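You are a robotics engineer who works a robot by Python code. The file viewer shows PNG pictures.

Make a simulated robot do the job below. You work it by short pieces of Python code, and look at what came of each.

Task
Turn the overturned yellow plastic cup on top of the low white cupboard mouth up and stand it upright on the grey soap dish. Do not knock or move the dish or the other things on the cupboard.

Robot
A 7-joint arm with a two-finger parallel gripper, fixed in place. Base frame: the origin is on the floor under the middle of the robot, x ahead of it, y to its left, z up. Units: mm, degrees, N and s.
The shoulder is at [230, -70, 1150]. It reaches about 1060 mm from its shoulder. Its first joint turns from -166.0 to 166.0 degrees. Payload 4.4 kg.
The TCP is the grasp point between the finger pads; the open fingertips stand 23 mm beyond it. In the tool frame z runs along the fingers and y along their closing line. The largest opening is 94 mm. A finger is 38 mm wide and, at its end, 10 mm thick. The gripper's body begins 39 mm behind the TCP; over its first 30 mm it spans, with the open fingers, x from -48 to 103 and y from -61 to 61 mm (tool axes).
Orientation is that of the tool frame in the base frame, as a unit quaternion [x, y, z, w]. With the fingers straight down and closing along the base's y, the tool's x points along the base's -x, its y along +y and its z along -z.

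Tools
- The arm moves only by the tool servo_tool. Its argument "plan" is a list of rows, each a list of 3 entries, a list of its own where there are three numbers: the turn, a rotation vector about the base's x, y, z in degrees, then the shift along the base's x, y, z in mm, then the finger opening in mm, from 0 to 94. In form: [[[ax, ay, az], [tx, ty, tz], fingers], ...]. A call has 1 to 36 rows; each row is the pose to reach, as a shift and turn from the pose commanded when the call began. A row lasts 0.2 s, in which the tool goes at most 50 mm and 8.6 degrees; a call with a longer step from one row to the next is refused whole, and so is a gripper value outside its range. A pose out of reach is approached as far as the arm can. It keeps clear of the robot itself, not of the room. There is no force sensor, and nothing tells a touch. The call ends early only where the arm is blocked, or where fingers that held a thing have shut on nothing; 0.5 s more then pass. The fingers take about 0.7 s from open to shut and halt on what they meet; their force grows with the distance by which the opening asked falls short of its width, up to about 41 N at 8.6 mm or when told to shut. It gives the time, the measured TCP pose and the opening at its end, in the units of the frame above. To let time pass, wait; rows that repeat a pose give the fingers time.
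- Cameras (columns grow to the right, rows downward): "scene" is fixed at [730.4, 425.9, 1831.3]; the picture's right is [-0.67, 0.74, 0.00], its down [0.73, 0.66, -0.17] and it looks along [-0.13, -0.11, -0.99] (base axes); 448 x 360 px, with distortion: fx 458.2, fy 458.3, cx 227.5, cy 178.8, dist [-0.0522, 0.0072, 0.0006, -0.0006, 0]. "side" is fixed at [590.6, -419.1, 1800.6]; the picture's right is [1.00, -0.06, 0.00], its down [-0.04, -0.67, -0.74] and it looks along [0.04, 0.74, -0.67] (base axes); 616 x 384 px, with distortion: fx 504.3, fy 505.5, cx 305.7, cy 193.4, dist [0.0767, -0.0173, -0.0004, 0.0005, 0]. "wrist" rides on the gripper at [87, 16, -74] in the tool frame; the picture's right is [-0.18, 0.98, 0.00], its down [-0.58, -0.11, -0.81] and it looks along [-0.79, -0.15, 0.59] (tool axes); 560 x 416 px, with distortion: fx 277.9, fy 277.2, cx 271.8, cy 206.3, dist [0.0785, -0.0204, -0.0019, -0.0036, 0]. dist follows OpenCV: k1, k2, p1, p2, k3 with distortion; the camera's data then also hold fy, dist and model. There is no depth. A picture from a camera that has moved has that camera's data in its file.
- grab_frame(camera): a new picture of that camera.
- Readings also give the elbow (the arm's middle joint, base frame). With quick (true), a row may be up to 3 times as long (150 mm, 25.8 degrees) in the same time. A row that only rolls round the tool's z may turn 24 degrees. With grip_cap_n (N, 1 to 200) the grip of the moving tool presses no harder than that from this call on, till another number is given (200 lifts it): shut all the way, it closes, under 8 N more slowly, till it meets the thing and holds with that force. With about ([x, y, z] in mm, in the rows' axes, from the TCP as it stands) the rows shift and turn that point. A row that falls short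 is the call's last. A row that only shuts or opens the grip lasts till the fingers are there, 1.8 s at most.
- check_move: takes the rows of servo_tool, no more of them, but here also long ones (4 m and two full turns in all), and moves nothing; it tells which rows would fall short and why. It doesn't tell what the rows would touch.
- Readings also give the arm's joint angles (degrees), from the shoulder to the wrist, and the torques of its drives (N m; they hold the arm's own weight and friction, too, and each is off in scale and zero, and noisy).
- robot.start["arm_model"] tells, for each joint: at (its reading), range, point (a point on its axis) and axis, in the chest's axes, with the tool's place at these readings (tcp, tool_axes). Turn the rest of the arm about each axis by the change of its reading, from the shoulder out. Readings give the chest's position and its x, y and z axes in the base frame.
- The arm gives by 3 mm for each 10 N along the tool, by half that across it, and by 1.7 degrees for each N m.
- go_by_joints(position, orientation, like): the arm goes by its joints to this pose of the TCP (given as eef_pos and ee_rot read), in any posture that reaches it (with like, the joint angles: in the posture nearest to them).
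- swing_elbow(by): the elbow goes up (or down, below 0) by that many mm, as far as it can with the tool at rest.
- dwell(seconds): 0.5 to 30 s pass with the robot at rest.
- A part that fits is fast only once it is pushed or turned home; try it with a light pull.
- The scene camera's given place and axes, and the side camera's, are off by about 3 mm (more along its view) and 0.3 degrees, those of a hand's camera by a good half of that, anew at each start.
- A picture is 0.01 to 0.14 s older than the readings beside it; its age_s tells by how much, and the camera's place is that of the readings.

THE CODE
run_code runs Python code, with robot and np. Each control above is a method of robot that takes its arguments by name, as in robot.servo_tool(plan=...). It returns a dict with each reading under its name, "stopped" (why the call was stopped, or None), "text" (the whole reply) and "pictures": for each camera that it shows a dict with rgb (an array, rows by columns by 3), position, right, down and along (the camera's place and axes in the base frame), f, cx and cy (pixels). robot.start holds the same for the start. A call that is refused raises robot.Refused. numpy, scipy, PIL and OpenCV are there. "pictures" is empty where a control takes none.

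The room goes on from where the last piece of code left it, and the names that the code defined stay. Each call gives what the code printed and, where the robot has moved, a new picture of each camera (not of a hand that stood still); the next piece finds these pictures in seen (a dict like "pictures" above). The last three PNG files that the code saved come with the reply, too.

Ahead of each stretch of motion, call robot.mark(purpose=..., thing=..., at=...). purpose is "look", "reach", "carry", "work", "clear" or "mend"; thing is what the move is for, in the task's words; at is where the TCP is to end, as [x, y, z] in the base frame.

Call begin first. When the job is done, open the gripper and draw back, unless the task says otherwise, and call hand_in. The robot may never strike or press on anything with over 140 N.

Request:
begin()

```text
The code runs in /workdir/runs/start0.
time: 0.0
eef_pos: [346.9, 433.7, 1204.6]
ee_rot: [0.0, 1.0, 0.0, -0.002]
grip_width: 94.1
joint angles: [-74.8, 14.5, 2.7, 111.4, -0.8, 54.1, 77.9]
joint torques: [-0.83, -17.8, -1.89, -12.67, 0.05, 0.16, -0.05]
elbow: [268.3, 80.0, 1593.2]
chest position: [232.2, -0.1, 1149.4]
chest axes: [[1.0, 0.0, -0.0009], [0.0, 1.0, -0.0005], [0.0009, 0.0005, 1.0]]
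at 0 s; pictures: scene, wrist, side
```

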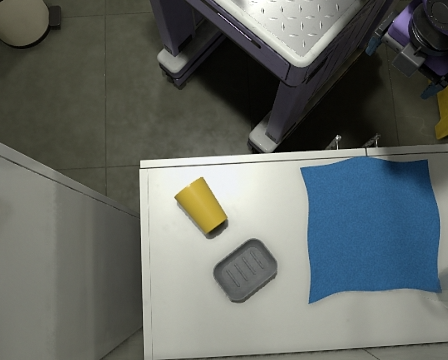

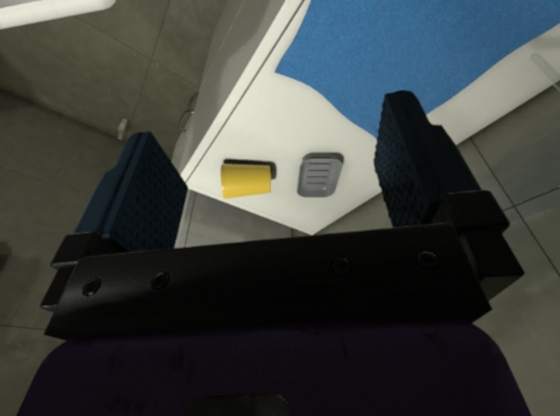

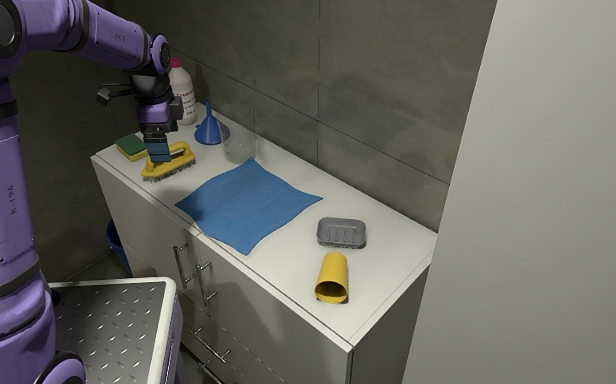

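```python
import cv2, json
from PIL import Image
S=robot.start
print(S.keys())
print(S['arm_model'])
P=S['pictures']
for k,v in P.items():
    print(k,{a:b for a,b in v.items() if a!='rgb'})
def crop(pic,box,s,name):
    im=Image.fromarray(pic['rgb']).crop(box)
    im=im.resize((im.width*s,im.height*s),Image.BICUBIC); im.save(name)
crop(P['scene'],(160,160,300,320),7,'a.png')
crop(P['side'],(290,200,400,320),8,'b.png')
crop(P['wrist'],(200,130,360,220),7,'c.png')
```

```text
dict_keys(['stopped', 'text', 'time', 'eef_pos', 'ee_rot', 'grip_width', 'joint angles', 'joint torques', 'elbow', 'chest position', 'chest axes', 'pictures', 'arm_model'])
{'at': [-74.79, 14.49, 2.67, 111.45, -0.82, 54.08, 77.86], 'range': [[-164.0, 164.0], [-84.0, 118.0], [-147.0, 147.0], [2.0, 147.0], [-164.0, 164.0], [-115.0, 115.0], [-172.0, 172.0]], 'point': [[-0.9, -70.5, -159.5], [-1.0, -70.5, 0.5], [8.0, -36.8, 136.0], [37.9, 81.5, 441.7], [66.2, 210.1, 398.0], [114.3, 432.9, 233.2], [114.3, 432.9, 163.2]], 'axis': [[0.0009, 0.0005, -1.0], [-0.965, 0.2623, -0.0008], [0.0648, 0.241, 0.9684], [-0.9758, 0.2185, 0.0109], [0.1708, 0.792, -0.5861], [-0.9776, 0.2103, -0.0007], [0.0009, 0.0005, -1.0]], 'slides': [False, False, False, False, False, False, False], 'tcp': [114.4, 433.0, 56.2], 'tool_axes': [[-1.0, 0.0001, -0.0009], [0.0001, 1.0, 0.0005], [0.0009, 0.0005, -1.0]]}
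scene {'position': array([ 730.4,  425.9, 1831.3]), 'right': array([-0.6682,  0.744 ,  0.    ]), 'down': array([ 0.7334,  0.6587, -0.1682]), 'along': array([-0.1251, -0.1124, -0.9858]), 'f': 458.2, 'cx': 227.5, 'cy': 178.8, 'fy': 458.3, 'dist': array([-0.0522,  0.0072,  0.0006, -0.0006,  0.    ]), 'model': 'radial', 'age_s': 0.095}
wrist {'position': array([ 260. ,  450.8, 1278.3]), 'right': array([ 0.1835,  0.983 , -0.0011]), 'down': array([ 0.5813, -0.1076,  0.8065]), 'along': array([ 0.7927, -0.1487, -0.5912]), 'f': 277.9, 'cx': 271.8, 'cy': 206.3, 'fy': 277.2, 'dist': array([ 0.0785, -0.0204, -0.0019, -0.0036,  0.    ]), 'model': 'radial', 'age_s': 0.075}
side {'position': array([ 590.6, -419.1, 1800.6]), 'right': array([ 0.9985, -0.0552,  0.    ]), 'down': array([-0.0369, -0.6664, -0.7447]), 'along': array([ 0.0411,  0.7435, -0.6674]), 'f': 504.3, 'cx': 305.7, 'cy': 193.4, 'fy': 505.5, 'dist': array([ 0.0767, -0.0173, -0.0004,  0.0005,  0.    ]), 'model': 'radial', 'age_s': 0.095}
at 0 s; pictures: a.png, b.png, c.png
```

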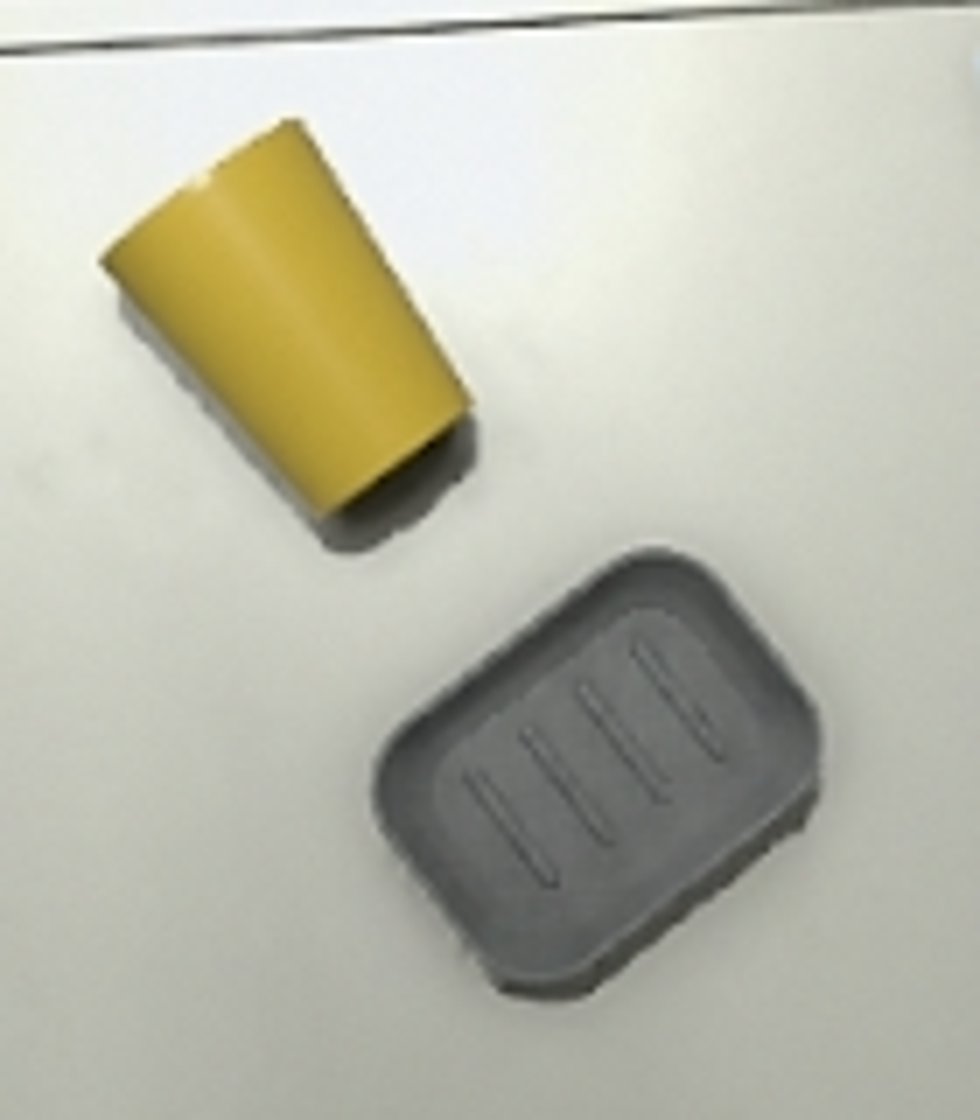

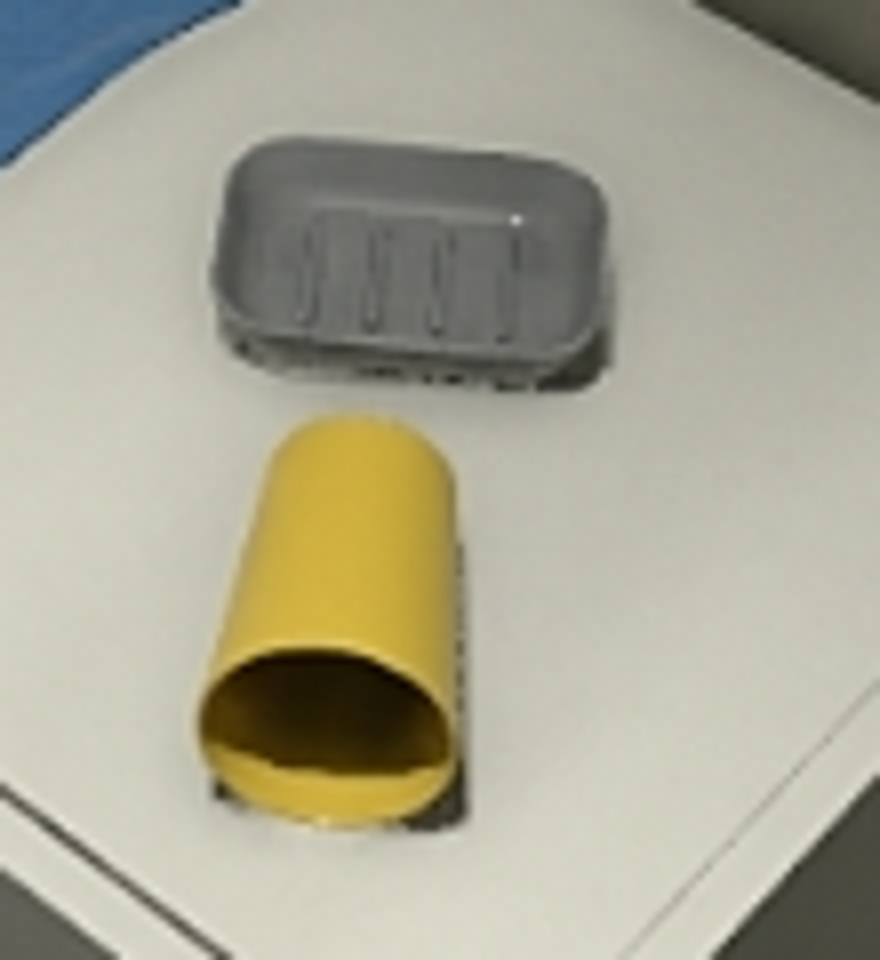

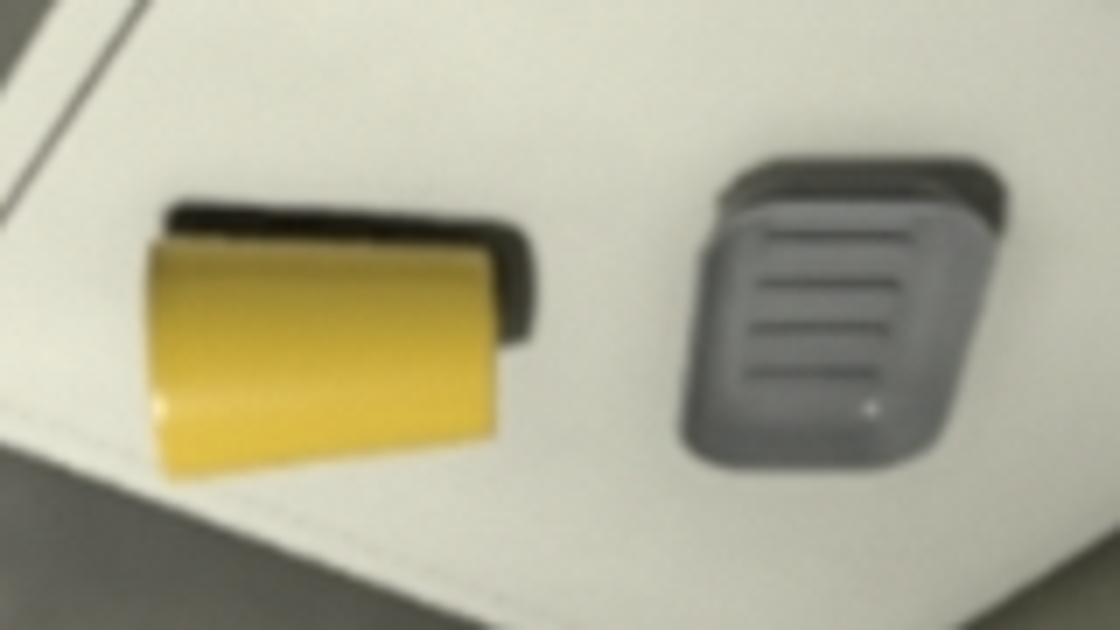

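```python
from scipy.spatial.transform import Rotation as R
from scipy.optimize import least_squares
np.set_printoptions(precision=2,suppress=True,linewidth=150)
def K(p): return np.array([[p['f'],0,p['cx']],[0,p['fy'],p['cy']],[0,0,1.]])
def Rc(p): return np.array([p['right'],p['down'],p['along']])
def ray(p,uv):
    n=cv2.undistortPoints(np.array([[uv]],float),K(p),np.array(p['dist'])).ravel()
    d=Rc(p).T@np.array([n[0],n[1],1]); return np.array(p['position']),d/np.linalg.norm(d)
def proj(p,X):
    X=np.atleast_2d(X).astype(float)
    c=(X-p['position'])@Rc(p).T
    return cv2.projectPoints(c,np.zeros(3),np.zeros(3),K(p),np.array(p['dist']))[0].reshape(-1,2)
def tri(obs):
    A=np.zeros((3,3));b=np.zeros(3)
    for p,uv in obs:
        o,d=ray(p,uv);M=np.eye(3)-np.outer(d,d);A+=M;b+=M@o
    X=np.linalg.solve(A,b)
    return X,[ (proj(p,X)[0]-uv).round(1).tolist() for p,uv in obs]
def onz(p,uv,z):
    o,d=ray(p,uv);return o+d*(z-o[2])/d[2]
sc,sd,wr=P['scene'],P['side'],P['wrist']
A=lambda x,y:(160+(x+.5)/7-.5,160+(y+.5)/7-.5)
B=lambda x,y:(290+(x+.5)/8-.5,200+(y+.5)/8-.5)
C=lambda x,y:(200+(x+.5)/7-.5,130+(y+.5)/7-.5)
# ribs
for a,b,c in [((467,772),(503,340),(745,378)),((552,887),(512,232),(880,380)),((637,642),(305,330),(765,240)),((722,760),(315,215),(915,243))]:
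    print(tri([(sc,A(*a)),(sd,B(*b)),(wr,C(*c))]))
print('corner',tri([(sc,(140,161)),(sd,(351,349))]))
print('cloth',tri([(sc,(301,168)),(sd,(246,254)),(wr,(275,71))]))
print('cloth',tri([(sc,(309,303)),(sd,(323,198))]))
print('back corner',tri([(sc,(144.5,359)),(wr,(314,234))]))
# averaged frames
def avg(cam,n=6):
    L=[robot.grab_frame(camera=cam)['pictures'][cam] for i in range(n)]
    p=dict(L[0]);p['rgb']=np.mean([l['rgb'] for l in L],0).round().astype(np.uint8);return p
crop(sc,(0,0,448,360),3,'a.png');crop(sd,(0,0,616,384),2,'b.png');crop(wr,(0,0,560,416),2,'c.png')
```

```text
(array([753.78, 440.51, 857.08]), [[-1.1, 0.2], [-1.0, 0.5], [0.9, 0.4]])
(array([761.62, 483.24, 859.62]), [[-0.4, 0.6], [-1.1, 0.9], [0.6, 0.9]])
(array([691.92, 451.92, 854.92]), [[-1.7, 0.2], [-1.1, -0.1], [0.9, -0.0]])
(array([699.64, 495.73, 859.06]), [[-0.5, 0.3], [-0.8, 0.7], [0.7, 0.7]])
corner (array([710.27, 145.89, 856.91]), [[-2.1, 1.6], [-2.7, -0.2]])
cloth (array([485.01, 416.12, 856.91]), [[-1.3, 0.4], [-1.7, 0.4], [1.6, 1.2]])
cloth (array([691.94, 614.74, 853.96]), [[-1.6, 1.2], [-1.5, -0.2]])
back corner (array([999.27, 440.1 , 848.43]), [[0.7, 0.7], [-0.7, 0.0]])
at 0 s; pictures: a.png, b.png, c.png
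```

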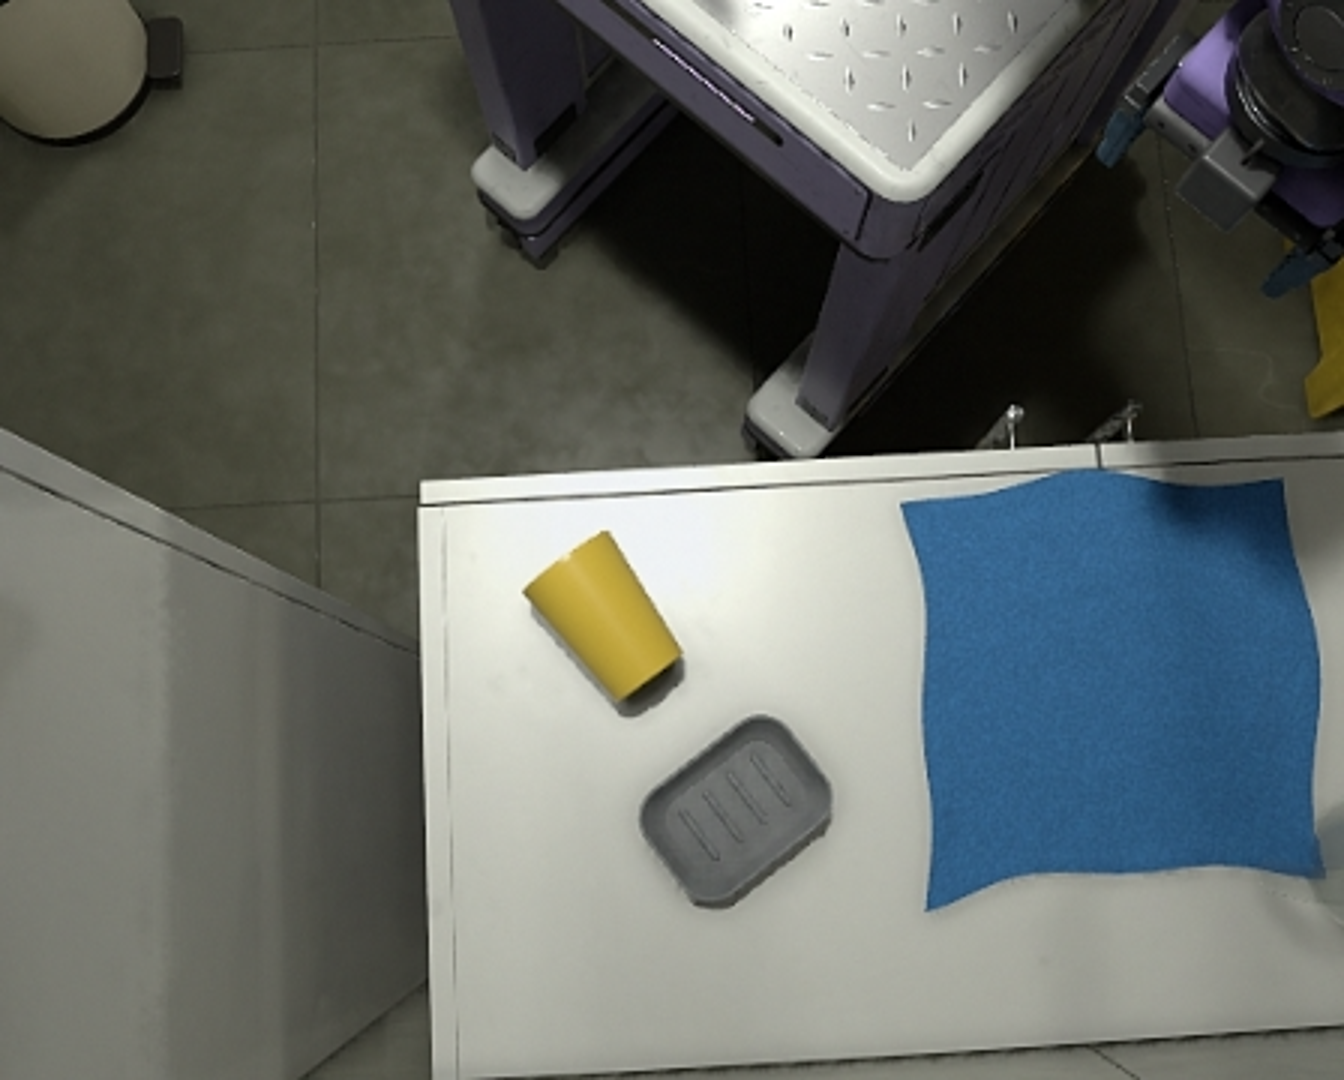

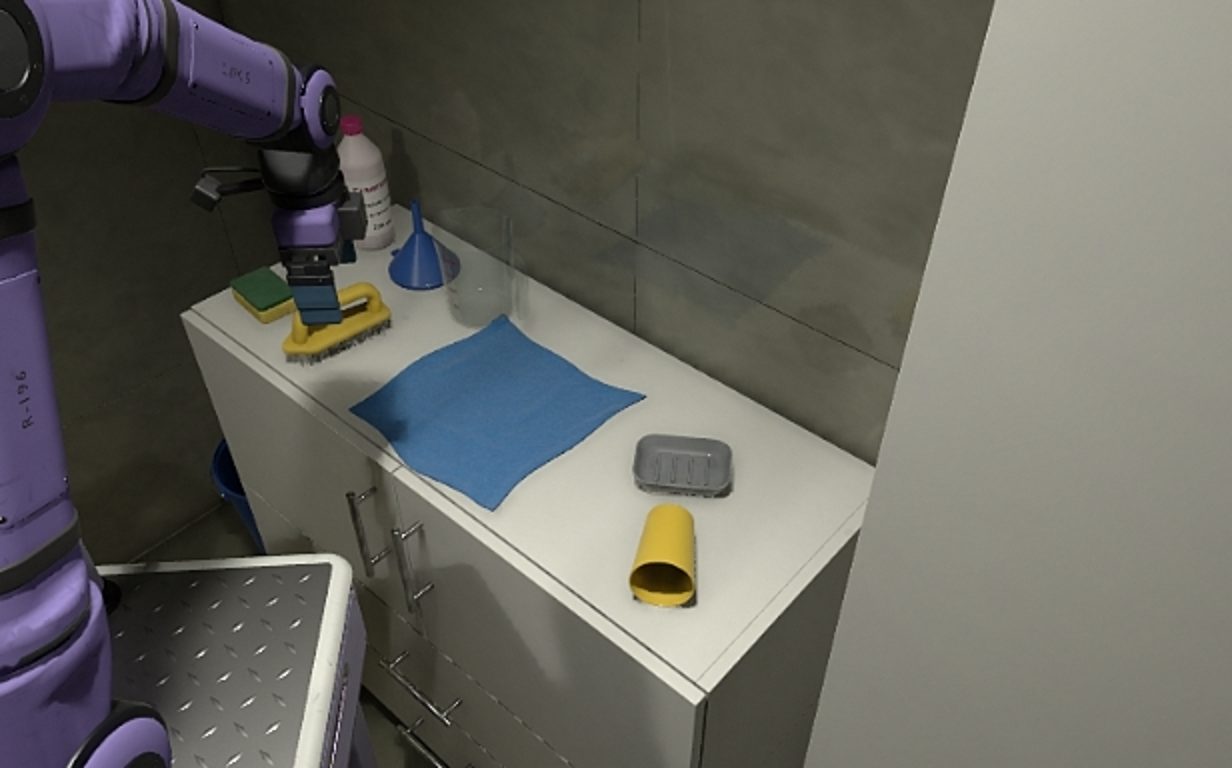

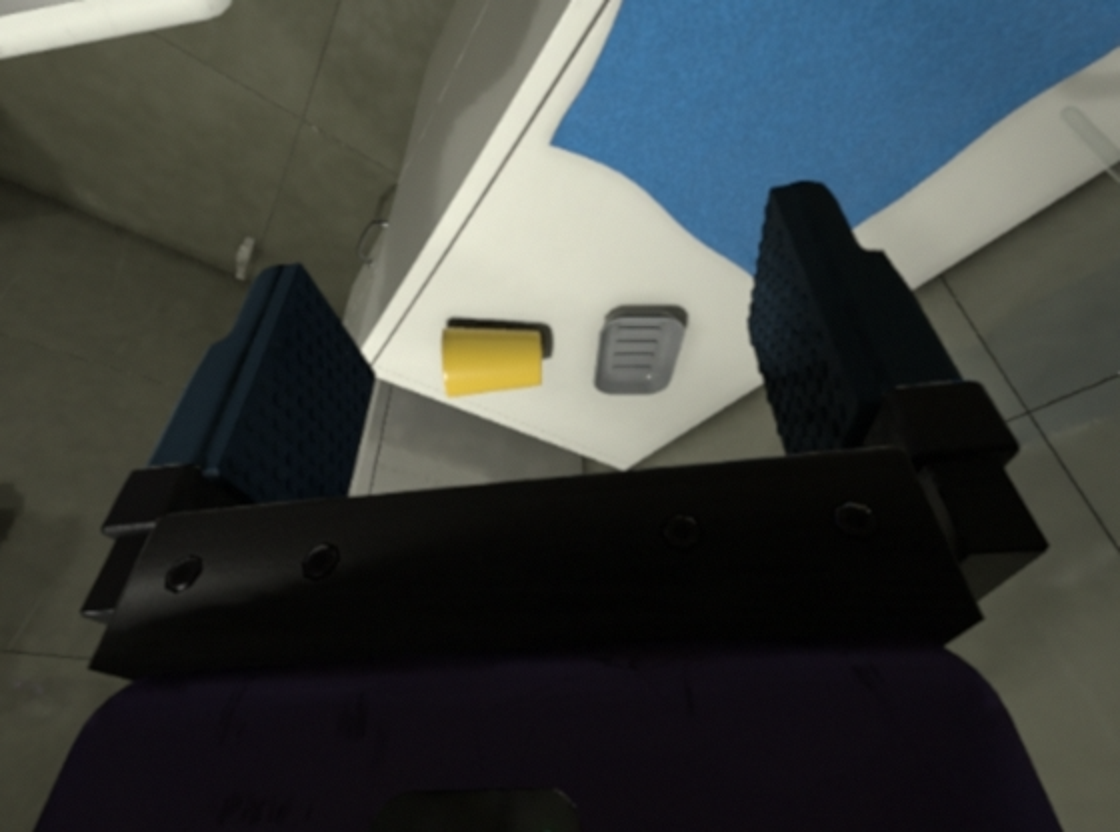

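```python
from scipy.spatial import ConvexHull
def ymask_pts(p,box,s=6,thr=None):
    x0,y0,x1,y1=box
    im=p['rgb'][y0:y1,x0:x1].astype(np.float32)
    im=cv2.resize(im,None,fx=s,fy=s,interpolation=cv2.INTER_CUBIC)
    y=(im[...,0]+im[...,1])/2-im[...,2]
    m=(y>(thr or 55)).astype(np.uint8)
    cs,_=cv2.findContours(m,cv2.RETR_EXTERNAL,cv2.CHAIN_APPROX_NONE)
    c=max(cs,key=cv2.contourArea)[:,0,:].astype(float)
    return ((c+.5)/s-.5+[x0,y0])[::5]
def cone_pts(b,ax,L,r0,r1,n=90):
    ax=ax/np.linalg.norm(ax);u=np.cross(ax,[0.3,0.1,1] if abs(ax[2])<.8 else [1,0,0]);u/=np.linalg.norm(u);v=np.cross(ax,u)
    t=np.linspace(0,2*np.pi,n,endpoint=False)[:,None];c=np.cos(t)*u+np.sin(t)*v
    return np.vstack([b+r0*c,b+L*ax+r1*c])
def hull_d(uv,pts):
    h=ConvexHull(uv);return (pts@h.equations[:,:2].T+h.equations[:,2]).max(1)
def axv(yaw,el): 
    yaw,el=np.radians([yaw,el]);return np.array([np.cos(el)*np.cos(yaw),np.cos(el)*np.sin(yaw),np.sin(el)])
sc=avg('scene');sd=avg('side');wr=avg('wrist')
obs=[(sc,ymask_pts(sc,(165,165,240,245))),(sd,ymask_pts(sd,(305,245,360,312))),(wr,ymask_pts(wr,(210,150,285,205)))]
def res(q):
    X=cone_pts(q[:3],axv(q[3],q[4]),q[5],q[6],q[7])
    out=[]
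    for i,(p,pts) in enumerate(obs):
        out.append(hull_d(proj(p,X)+q[8+2*i:10+2*i],pts))
    out.append(q[8:14]*np.array([.3,.3,.3,.3,.7,.7]))
    return np.concatenate(out)
f=least_squares(res,[700,365,880,-95,6,100,27,36]+[0]*6,loss='soft_l1',f_scale=.5)
print(f.x,np.std(f.fun))
q=f.x
print('mouth',q[:3]+q[5]*axv(q[3],q[4]))
# tall cabinet
for z in (0,400,850,1200,1500):
    print(z,onz(sc,(0,143),z),onz(sc,(139,212),z))
for uv in [(497,0),(403,383),(437,235)]:
    o,d=ray(sd,uv);print([ (o+d*t).round() for t in (600,800,1000,1200)])
print('wall',onz(sd,(437,234),850),onz(sd,(200,103),850))
print('floor', onz(sc,(85,359),0),onz(sc,(142,327),0))
```

```text
[ 696.2   364.51  877.49 -101.22    4.16  100.04   27.76   35.58    0.14    0.84    2.76   -1.25    0.12    1.33] 0.29108797459263613
mouth [676.79 266.65 884.75]
0 [1017.84 -588.33    0.  ] [835.73  43.19   0.  ]
400 [ 955.06 -366.8   400.  ] [812.72 126.78 400.  ]
850 [ 884.42 -117.57  850.  ] [786.84 220.83 850.  ]
1200 [ 829.49   76.27 1200.  ] [ 766.71  293.97 1200.  ]
1500 [ 782.4   242.42 1500.  ] [ 749.45  356.66 1500.  ]
[array([ 817.,   97., 1595.]), array([ 892.,  269., 1526.]), array([ 967.,  441., 1457.]), array([1043.,  613., 1388.])]
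[array([ 711., -150., 1278.]), array([ 751.,  -60., 1104.]), array([791.,  30., 930.]), array([832., 119., 756.])]
[array([ 762.,  -28., 1379.]), array([ 820.,  102., 1238.]), array([ 877.,  232., 1098.]), array([934., 362., 957.])]
wall [978.49 464.91 850.  ] [ 305.42 1132.99  850.  ]
floor [1386.11  279.02    0.  ] [1151.09  359.5     0.  ]
at 0 s; pictures: none, as the robot has not moved
```

```python
cmdP=np.array(S['eef_pos'],float);cmdR=R.from_quat(S['ee_rot'])
def grasp_pose(b,a,L,phi=45,s=14,d=29):
    a=a/np.linalg.norm(a);u=np.array([0,0,1.])-a*a[2];u/=np.linalg.norm(u)
    ph=np.radians(phi)
    z=-(u*np.cos(ph)+a*np.sin(ph)); x=u*np.sin(ph)-a*np.cos(ph); y=np.cross(z,x)
    return b+a*(L-d)-z*s,R.from_matrix(np.array([x,y,z]).T)
b0=q[:3];a0=axv(q[3],4.4)
gP,gR=grasp_pose(b0,a0,100)
print(gP,gR.as_matrix())
def ease(n,ramp=0.25):
    t=(np.arange(n)+.5)/n; v=np.minimum(1,np.minimum(t,1-t)/ramp); return np.cumsum(v)/v.sum()
def bez(ctrl,t):
    c=[np.array(x,float) for x in ctrl]
    while len(c)>1: c=[c[i]*(1-t)+c[i+1]*t for i in range(len(c)-1)]
    return c[0]
def rows(poses,g):
    return [[(r*cmdR.inv()).as_rotvec(degrees=True).tolist(),(p-cmdP).tolist(),float(g if np.isscalar(g) else g[i])] for i,(p,r) in enumerate(poses)]
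def slerp(r0,r1,t): return R.from_rotvec((r1*r0.inv()).as_rotvec()*t)*r0
def steps(poses):
    L=[(cmdP,cmdR)]+poses
    return max(np.linalg.norm(L[i+1][0]-L[i][0]) for i in range(len(poses))),max(np.degrees((L[i+1][1]*L[i][1].inv()).magnitude()) for i in range(len(poses)))
def go(poses,g,**k):
    global cmdP,cmdR,last
    last=robot.servo_tool(plan=rows(poses,g),**k)
    cmdP,cmdR=poses[-1]
    print(last['text']);print('stopped',last['stopped'],'cmd',cmdP,cmdR.as_quat())
    return last
preR=grasp_pose(b0,a0,100,phi=33)[1];preP=gP+[0,0,115]
poses1=[(bez([cmdP,preP+[-40,15,130],preP],t),slerp(cmdR,preR,t)) for t in ease(18)]
print(steps(poses1))
# placing pose
def place_R(psi,phi=45):
    h=axv(psi,0);ph=np.radians(phi);up=np.array([0,0,1.])
    z=h*np.cos(ph)-up*np.sin(ph);x=-h*np.sin(ph)-up*np.cos(ph)
    return R.from_matrix(np.array([x,np.cross(z,x),z]).T)
bt=gR.inv().apply(b0-gP);at=gR.inv().apply(a0);print(bt,at)
for psi in (-10,10,30):
    pR=place_R(psi);pP=np.array([727,468,857])-pR.apply(bt)
    print(psi,pP,pR.apply(at),np.degrees((pR*gR.inv()).magnitude()))
    print(robot.check_move(plan=rows(poses1+[(gP,gR),(gP+[0,0,100],gR),((gP+pP)/2+[0,0,110],slerp(gR,pR,.5)),(pP+[0,0,60],pR),(pP,pR)],94))['text'])
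# predicted wrist view
R0=R.from_quat(S['ee_rot']);camT=R0.inv().apply(wr['position']-S['eef_pos']);camA=R0.inv().apply(Rc(wr))
def wcam(p,r):
    c=dict(wr);c['position']=p+r.apply(camT);c['right'],c['down'],c['along']=r.apply(camA);return c
print(proj(wcam(preP,preR),[b0,b0+100*a0,[727,468,857],[735,515,875]]))
```

```text
[680.66 286.14 893.57] [[ 0.15  0.98  0.13]
 [ 0.74 -0.19  0.64]
 [ 0.65  0.   -0.76]]
(np.float64(42.16708097546234), np.float64(7.676597203062907))
[50.2  0.  64.2] [-0.71 -0.   -0.71]
-10 [717.25 469.72 937.9 ] [-0. -0.  1.] 118.2359344407373
every row is in reach
10 [717.25 466.28 937.9 ] [ 0. -0.  1.] 131.03349806651175
every row is in reach
30 [718.43 463.05 937.9 ] [ 0. -0.  1.] 144.72542785281814
every row is in reach
[[ 268.33   11.23]
 [ 287.59  155.34]
 [ 256.35 -217.13]
 [ 230.99 -350.18]]
at 0 s; pictures: scene, wrist, side
```

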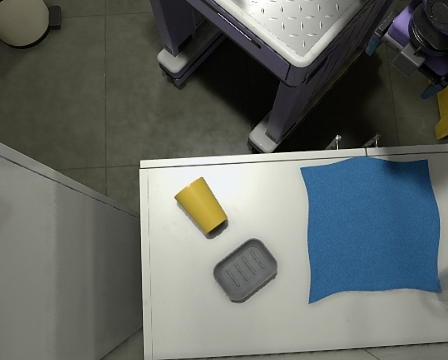

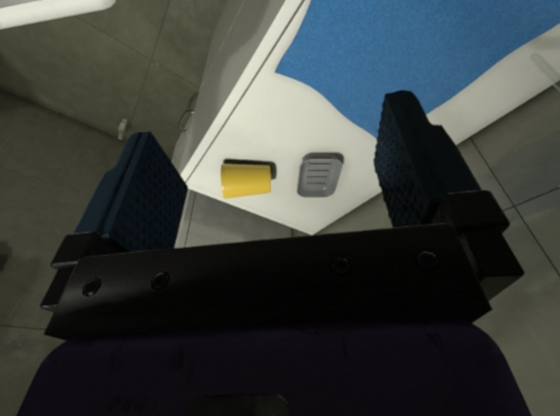

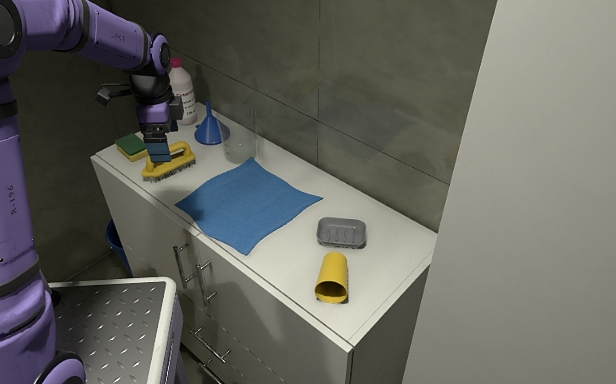

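```python
preR=gR;preP=gP+[0,3,105]
print(proj(wcam(preP,preR),[b0+[0,0,28],b0+100*a0]))
poses1=[(bez([cmdP,preP+[-40,15,130],preP],t),slerp(cmdR,preR,t)) for t in ease(18)]
print(steps(poses1))
robot.mark(purpose='reach',thing='yellow plastic cup',at=gP.round().tolist())
go(poses1,94);
```

```text
[[271.84  49.42]
 [291.84 191.57]]
(np.float64(42.370487285182264), np.float64(7.88506609034717))
time: 4.5
eef_pos: [678.7, 289.2, 1000.8]
ee_rot: [0.725, 0.597, 0.267, -0.217]
grip_width: 94.1
joint angles: [-22.3, 35.7, 9.4, 123.5, 104.7, 25.0, 29.7]
joint torques: [-1.39, -23.18, -0.34, -8.42, 0.1, 0.71, -0.04]
elbow: [510.6, 51.1, 1506.2]
joints allow a turn about the tool's z of: [210.0, -210.0]
chest position: [232.7, -0.4, 1149.3]
chest axes: [[1.0, 0.0, -0.0013], [0.0, 1.0, -0.0002], [0.0013, 0.0002, 1.0]]
stopped None cmd [680.66 289.14 998.57] [ 0.72  0.6   0.27 -0.22]
at 4 s; pictures: scene, wrist, side
```

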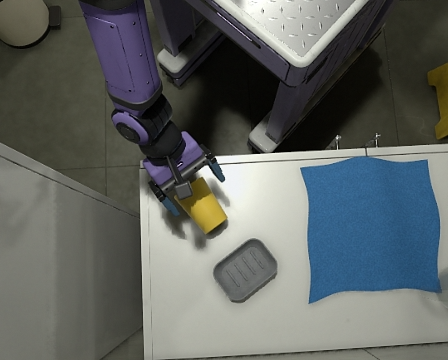

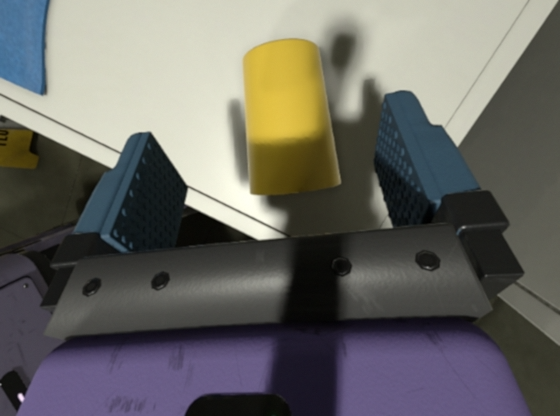

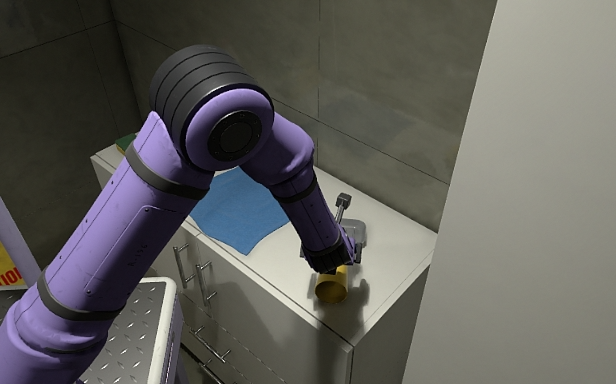

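```python
w2=avg('wrist');sc2=avg('scene');sd2=avg('side')
r_=robot.grab_frame(camera='wrist');print(r_['text'])
def ymask2(p,box,s=4,thr=0.33):
    x0,y0,x1,y1=box
    im=cv2.resize(p['rgb'][y0:y1,x0:x1].astype(np.float32),None,fx=s,fy=s,interpolation=cv2.INTER_CUBIC)
    y=(im[...,0]+im[...,1])/2-im[...,2]
    k=np.ones((7*s+1,7*s+1),np.uint8)
    hi=cv2.dilate(y,k);lo=cv2.erode(y,k)
    m=(((y>(hi+lo)/2)&(hi-lo>25))|(y>70)|((lo>35))).astype(np.uint8)
    cs,_=cv2.findContours(m,cv2.RETR_EXTERNAL,cv2.CHAIN_APPROX_NONE)
    c=max(cs,key=cv2.contourArea)[:,0,:].astype(float)
    return ((c+.5)/s-.5+[x0,y0])[::6]
pts2=ymask2(w2,(230,25,355,210))
def pert(p,e):
    c=dict(p);M=Rc(p)
    c['position']=p['position']+M.T@e[:3]
    M2=R.from_rotvec(e[3:6],degrees=True).as_matrix()@M
    c['right'],c['down'],c['along']=M2;return c
ptobs=[[(0,A(467,772)),(1,B(503,340)),(2,C(745,378))],[(0,A(552,887)),(1,B(512,232)),(2,C(880,380))],[(0,A(637,642)),(1,B(305,330)),(2,C(765,240))],[(0,A(722,760)),(1,B(315,215)),(2,C(915,243))]]
def cams(x): return [pert(sc,x[8:14]),pert(sd,x[14:20]),pert(wr,x[20:26]),pert(w2,x[20:26])]
sig=np.array([2,2,4,.25,.25,.25]*2+[1.2,1.2,2,.15,.15,.15])
def res2(x):
    X=cone_pts(x[:3],axv(x[3],x[4]),x[5],x[6],x[7]);cs=cams(x)
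    out=[hull_d(proj(c,X),pts)*3/np.sqrt(len(pts))/.3 for c,pts in zip(cs,[o[1] for o in obs]+[pts2])]
    out.append(x[8:26]/sig)
    out.append([(x[4]-np.degrees(np.arctan((x[7]-x[6])/x[5])))/.1])
    return np.concatenate(out)
f2=least_squares(res2,list(q[:8])+[0]*18,x_scale='jac')
x2=f2.x;print(x2,f2.cost);print(np.sqrt(np.diag(np.linalg.inv(f2.jac.T@f2.jac)))[:8])
cs=cams(x2)
print('table',x2[2]-x2[6]*np.cos(np.radians(x2[4])))
for o in ptobs: print(tri([(cs[i],uv) for i,uv in o]))
def overlay(p,box,s,Xs,name,pts=None):
    im=np.array(Image.fromarray(p['rgb']).crop(box).resize(((box[2]-box[0])*s,(box[3]-box[1])*s),Image.BICUBIC))
    for uv in proj(p,Xs):
        if np.abs(uv).max()<5000: cv2.circle(im,tuple(np.round((uv-box[:2]+.5)*s-.5).astype(int).tolist()),1,(255,0,0),-1)
    if pts is not None:
        for uv in pts: cv2.circle(im,tuple(np.round((uv-box[:2]+.5)*s-.5).astype(int).tolist()),1,(0,0,255),-1)
    Image.fromarray(im).save(name)
overlay(cs[3],(220,20,370,220),5,cone_pts(x2[:3],axv(x2[3],x2[4]),*x2[5:8]),'a.png',pts2)
Pm=np.array(last['eef_pos']);Rm=R.from_quat(last['ee_rot'])
pad=np.array([[x,y,z] for y in (-47,47) for x in np.linspace(-19,19,11) for z in (-23,0,23)])
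overlay(w2,(0,0,560,416),2,Pm+Rm.apply(pad),'b.png')
overlay(cs[0],(120,120,250,250),7,Pm+Rm.apply(pad),'c.png')
```

```text
taken
[ 700.92  364.89  876.98 -101.27    4.63   99.69   27.87   35.95   -0.5     0.35   -2.2     0.11    0.14    0.06   -0.28    0.13    0.08    0.1
    0.07   -0.05    0.51    0.45    0.66   -0.04   -0.1    -0.01] 26.493776948373924
[0.8  0.78 1.77 0.2  0.16 0.46 0.19 0.19]
table 849.2001861942273
(array([755.27, 440.96, 854.48]), [[-0.1, -0.4], [0.2, -0.0], [0.3, -0.1]])
(array([763.08, 483.85, 857.  ]), [[0.5, -0.0], [0.1, 0.4], [0.1, 0.4]])
(array([693.22, 452.31, 852.3 ]), [[-0.8, -0.4], [0.1, -0.5], [0.3, -0.6]])
(array([700.91, 496.29, 856.43]), [[0.4, -0.4], [0.3, 0.2], [0.2, 0.2]])
at 4 s; pictures: a.png, b.png, c.png
```

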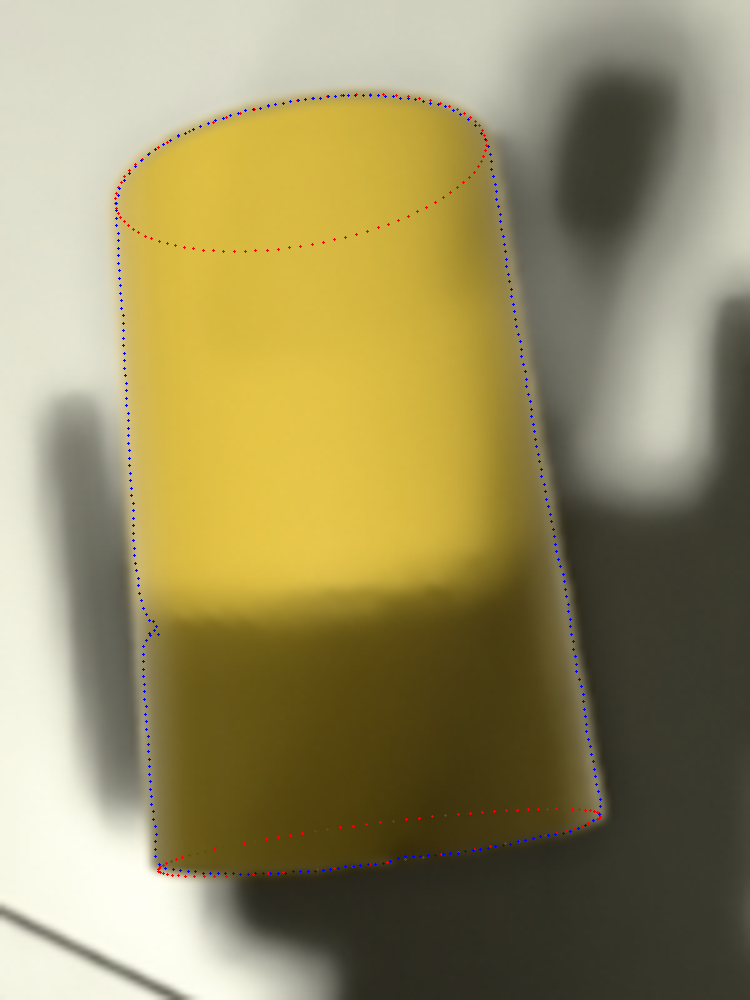

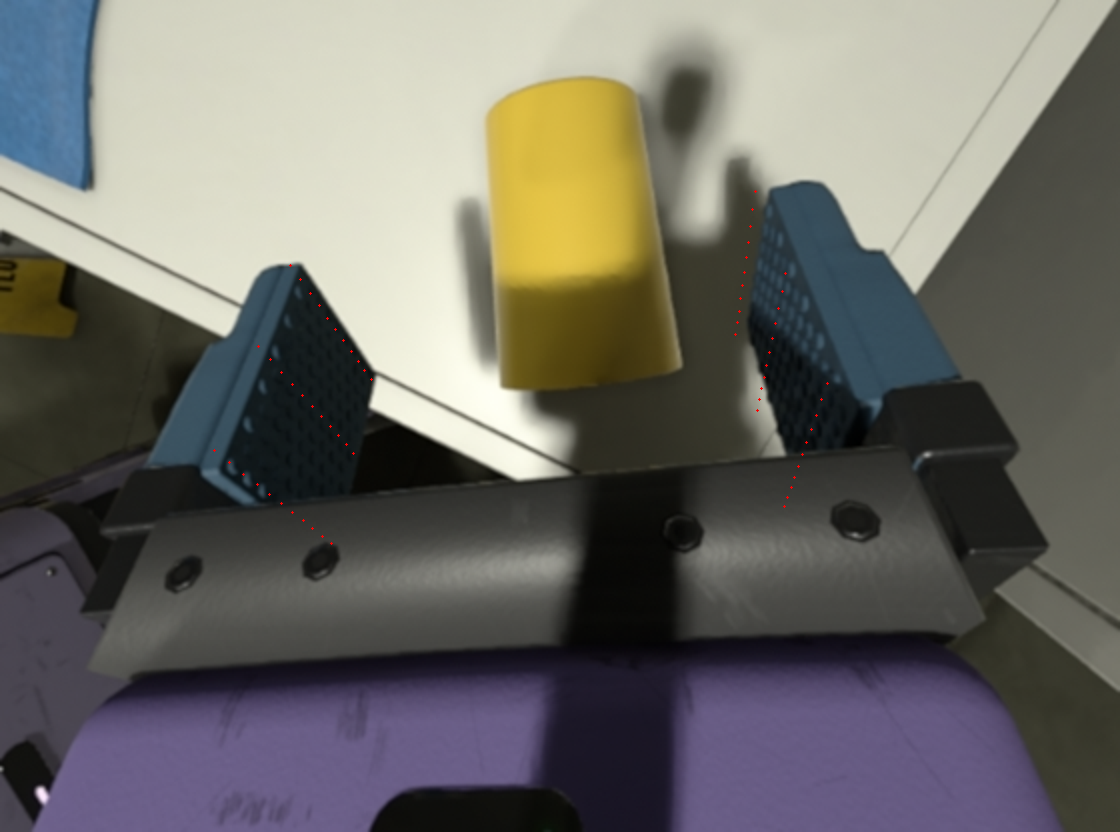

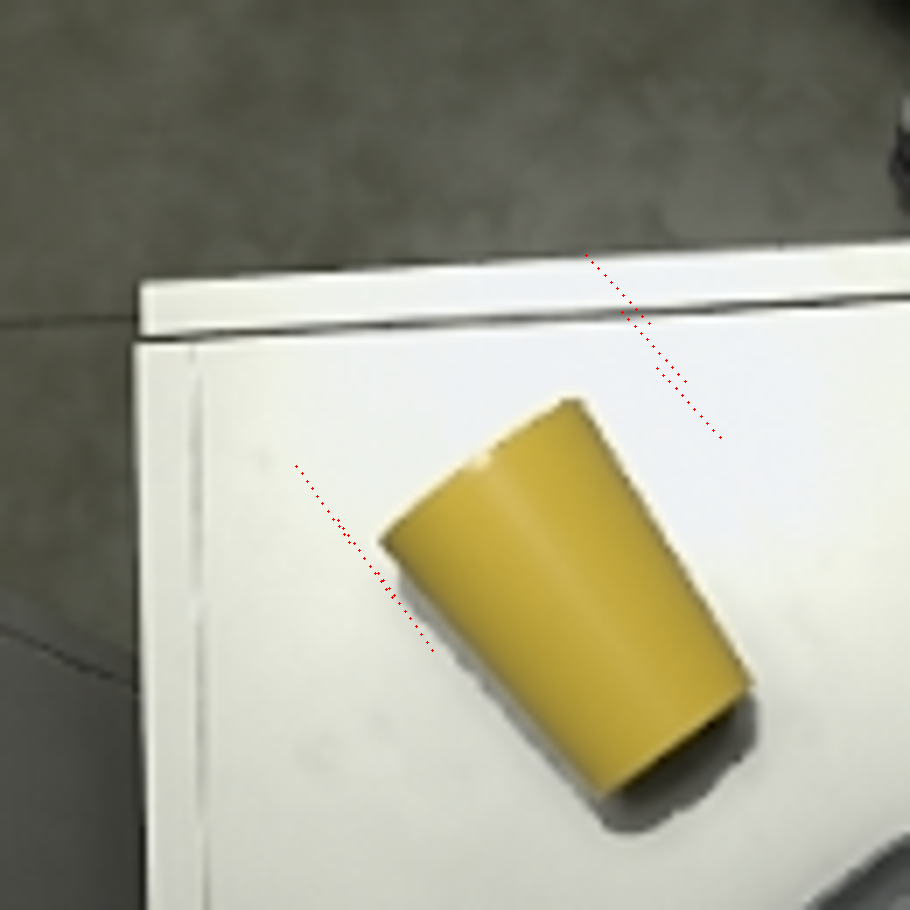

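```python
H=lambda x,y:np.array([(x+.5)/2-.5,(y+.5)/2-.5])
pairs=[(H(183,573),H(855,521)),(H(320,561),H(683,532)),(H(160,516),H(905,447)),(H(88,668),H(984,617)),(H(299,264),H(770,188)),(H(375,374),H(748,322))]
wt=wcam(np.zeros(3),R.identity())
def res_hand(e,v):
    c=pert(wt,e);out=[]
    v=v.reshape(-1,3)
    for (l,r),X in zip(pairs,v):
        uv=proj(c,[X*[1,-1,1],X]);out+=list((uv[0]-l)/1.)+list((uv[1]-r)/1.)
    out+=[(v[2,2]+39)/1.5,(v[4,2]-23)/.7,(v[5,2]-v[4,2])/.3,(v[4,0]+v[5,0])/.5,(v[4,0]-18.5)/1,(v[4,1]-v[5,1])/.3,(v[4,1]-47.5)/1]
    return np.array(out)
v0=np.array([[25,40,-45],[25,20,-45],[25,45,-39],[25,45,-55],[19,47,23],[-19,47,23.]]).ravel()
fh=least_squares(lambda x:np.r_[res_hand(x[:6],x[6:]),x[:6]/sig[12:]],np.r_[np.zeros(6),v0]);print(fh.x[:6],fh.x[6:].reshape(-1,3),fh.fun)
f3=least_squares(lambda x:np.r_[res2(x[:26]),res_hand(x[20:26],x[26:])],np.r_[x2,fh.x[6:]],x_scale='jac')
x3=f3.x;print(x3[:26],f3.cost);cs=cams(x3)
print('table',x3[2]-x3[6]*np.cos(np.radians(x3[4])))
for o in ptobs: print(tri([(cs[i],uv) for i,uv in o]))
overlay(pert(sc2,x3[8:14]),(120,120,250,250),7,Pm+Rm.apply(pad),'c.png')
overlay(cs[3],(0,0,560,416),2,Pm+Rm.apply(pad),'b.png')
print(grasp_pose(x3[:3],axv(x3[3],x3[4]),x3[5])[0], (Rm*cmdR.inv()).as_rotvec(degrees=True))
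```

```text
[ 0.41  0.76  0.54  0.02 -0.02 -0.11] [[ 25.84  39.61 -47.69]
 [ 25.52  21.94 -47.53]
 [ 24.44  48.   -38.49]
 [ 25.1   47.54 -57.69]
 [ 18.14  47.99  23.06]
 [-18.04  47.99  23.11]] [ 0.02  0.27 -0.01 -0.23  0.    0.03 -0.   -0.03 -0.03  0.34 -0.07 -0.23 -0.04 -0.51  0.01  0.41  0.36 -0.18  0.16 -0.01 -0.26 -0.92 -0.    1.17
  0.34  0.09  0.15  0.21 -0.36 -0.03  0.49  0.34  0.64  0.27  0.11 -0.15 -0.71]
[ 700.69  364.54  877.38 -101.34    4.63   99.61   27.85   35.92   -0.52    0.26   -2.03    0.09    0.14    0.04   -0.34    0.13    0.2     0.1
    0.07   -0.06    0.3     0.92    0.6    -0.06   -0.08   -0.09] 28.706074155613045
table 849.6174813277481
(array([754.97, 440.54, 855.03]), [[-0.1, -0.4], [0.2, -0.0], [0.3, -0.1]])
(array([762.79, 483.38, 857.6 ]), [[0.5, -0.0], [0.1, 0.4], [0.0, 0.4]])
(array([692.97, 451.92, 852.85]), [[-0.8, -0.4], [0.1, -0.5], [0.3, -0.6]])
(array([700.67, 495.85, 857.03]), [[0.4, -0.4], [0.4, 0.2], [0.1, 0.1]])
[685.06 286.64 893.74] [-0.4  -0.16  0.07]
at 4 s; pictures: c.png, b.png
```

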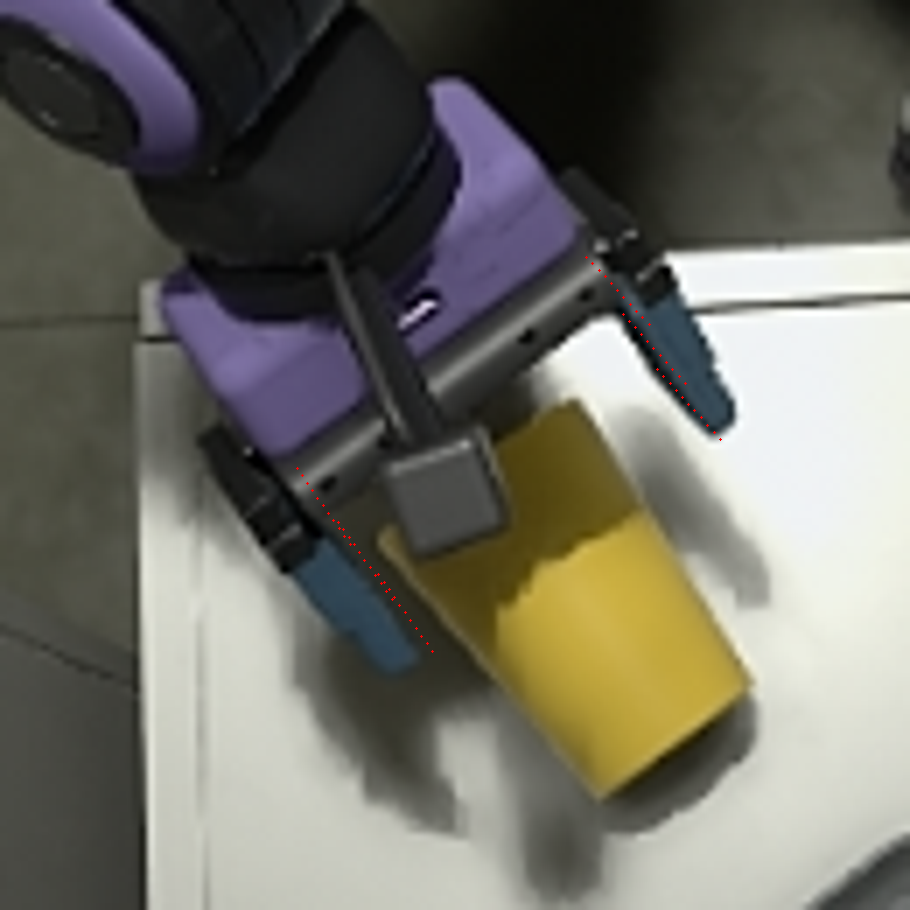

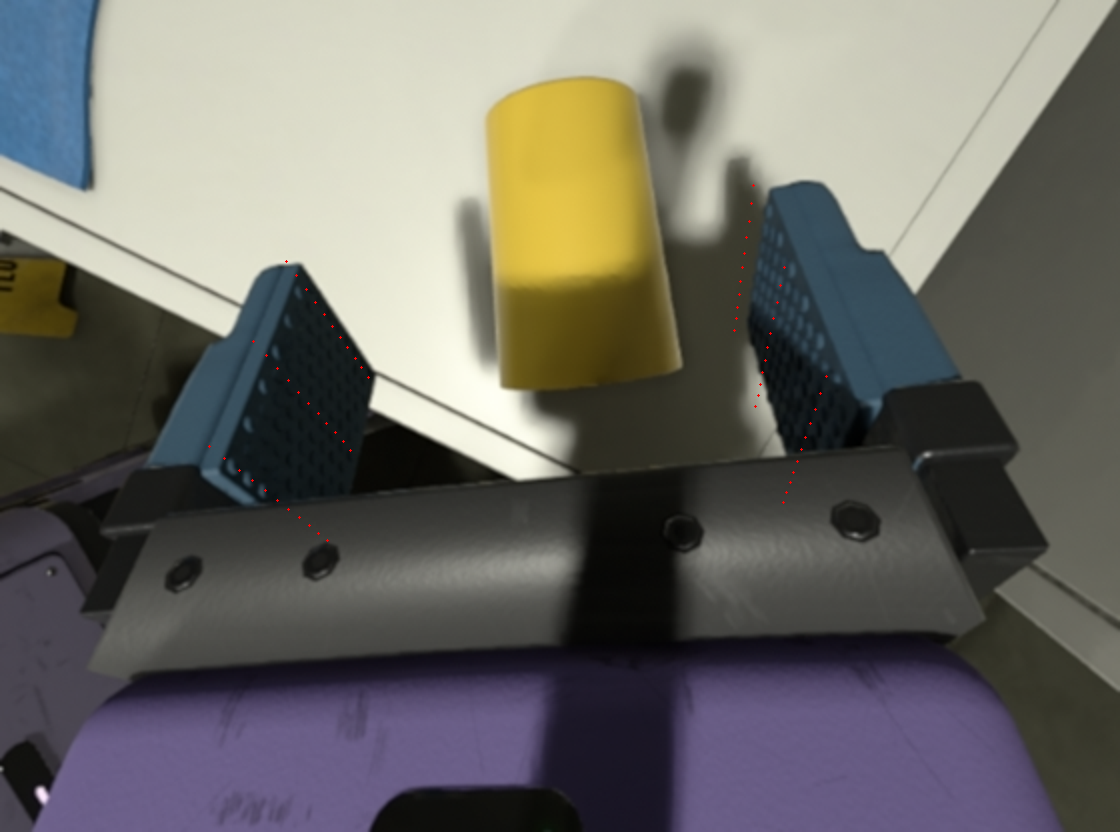

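```python
def tcp_from(w):
    r=R.align_vectors(Rc(w),camA)[0];return w['position']-r.apply(camT),r
p_,r_=tcp_from(w2);print(p_,cmdP,(r_*cmdR.inv()).as_rotvec(degrees=True))
p_,r_=tcp_from(seen['wrist']);print(p_,cmdP,(r_*cmdR.inv()).as_rotvec(degrees=True))
print(camT)
```

```text
[681.09 288.57 999.16] [680.66 289.14 998.57] [-0.23 -0.18 -0.01]
[681.09 288.57 999.16] [680.66 289.14 998.57] [-0.23 -0.18 -0.01]
[ 87.19  17.1  -73.35]
at 4 s; pictures: none, as the robot has not moved
```

```python
b0=x3[:3];a0=axv(x3[3],x3[4]);Lc,r0,r1=x3[5:8]
gP,gR=grasp_pose(b0,a0,Lc,s=13,d=29)
print(gP)
poses=[(cmdP+(gP+[-.3,.3,-.4]-cmdP)*t,slerp(cmdR,gR,t)) for t in ease(8,.45)]
robot.mark(purpose='reach',thing='yellow plastic cup',at=gP.round().tolist())
go(poses,94)
w3=robot.grab_frame(camera='wrist')['pictures']['wrist']
print(tcp_from(w3)[0])
overlay(pert(w3,x3[20:26]),(0,0,560,416),2,cone_pts(b0,a0,Lc,r0,r1),'a.png')
if last['stopped'] is None and np.linalg.norm(tcp_from(w3)[0]-gP)<3:
    go([(cmdP,cmdR)],0,grip_cap_n=18)
```

```text
[685.19 287.28 892.98]
time: 6.4
eef_pos: [683.9, 286.6, 894.1]
ee_rot: [0.725, 0.597, 0.267, -0.217]
grip_width: 94.1
joint angles: [-26.3, 48.5, 4.0, 120.8, 120.4, 31.6, 11.6]
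joint torques: [-1.12, -26.55, -0.65, -6.49, 0.12, 0.91, -0.11]
elbow: [566.7, 99.2, 1426.9]
joints allow a turn about the tool's z of: [220.0, -250.0]
chest position: [232.0, 0.4, 1149.2]
chest axes: [[1.0, 0.0, -0.0014], [0.0, 1.0, -0.0003], [0.0014, 0.0003, 1.0]]
stopped None cmd [684.89 287.58 892.58] [ 0.73  0.59  0.27 -0.22]
[681.68 286.04 893.17]
at 6 s; pictures: scene, wrist, side, a.png
```

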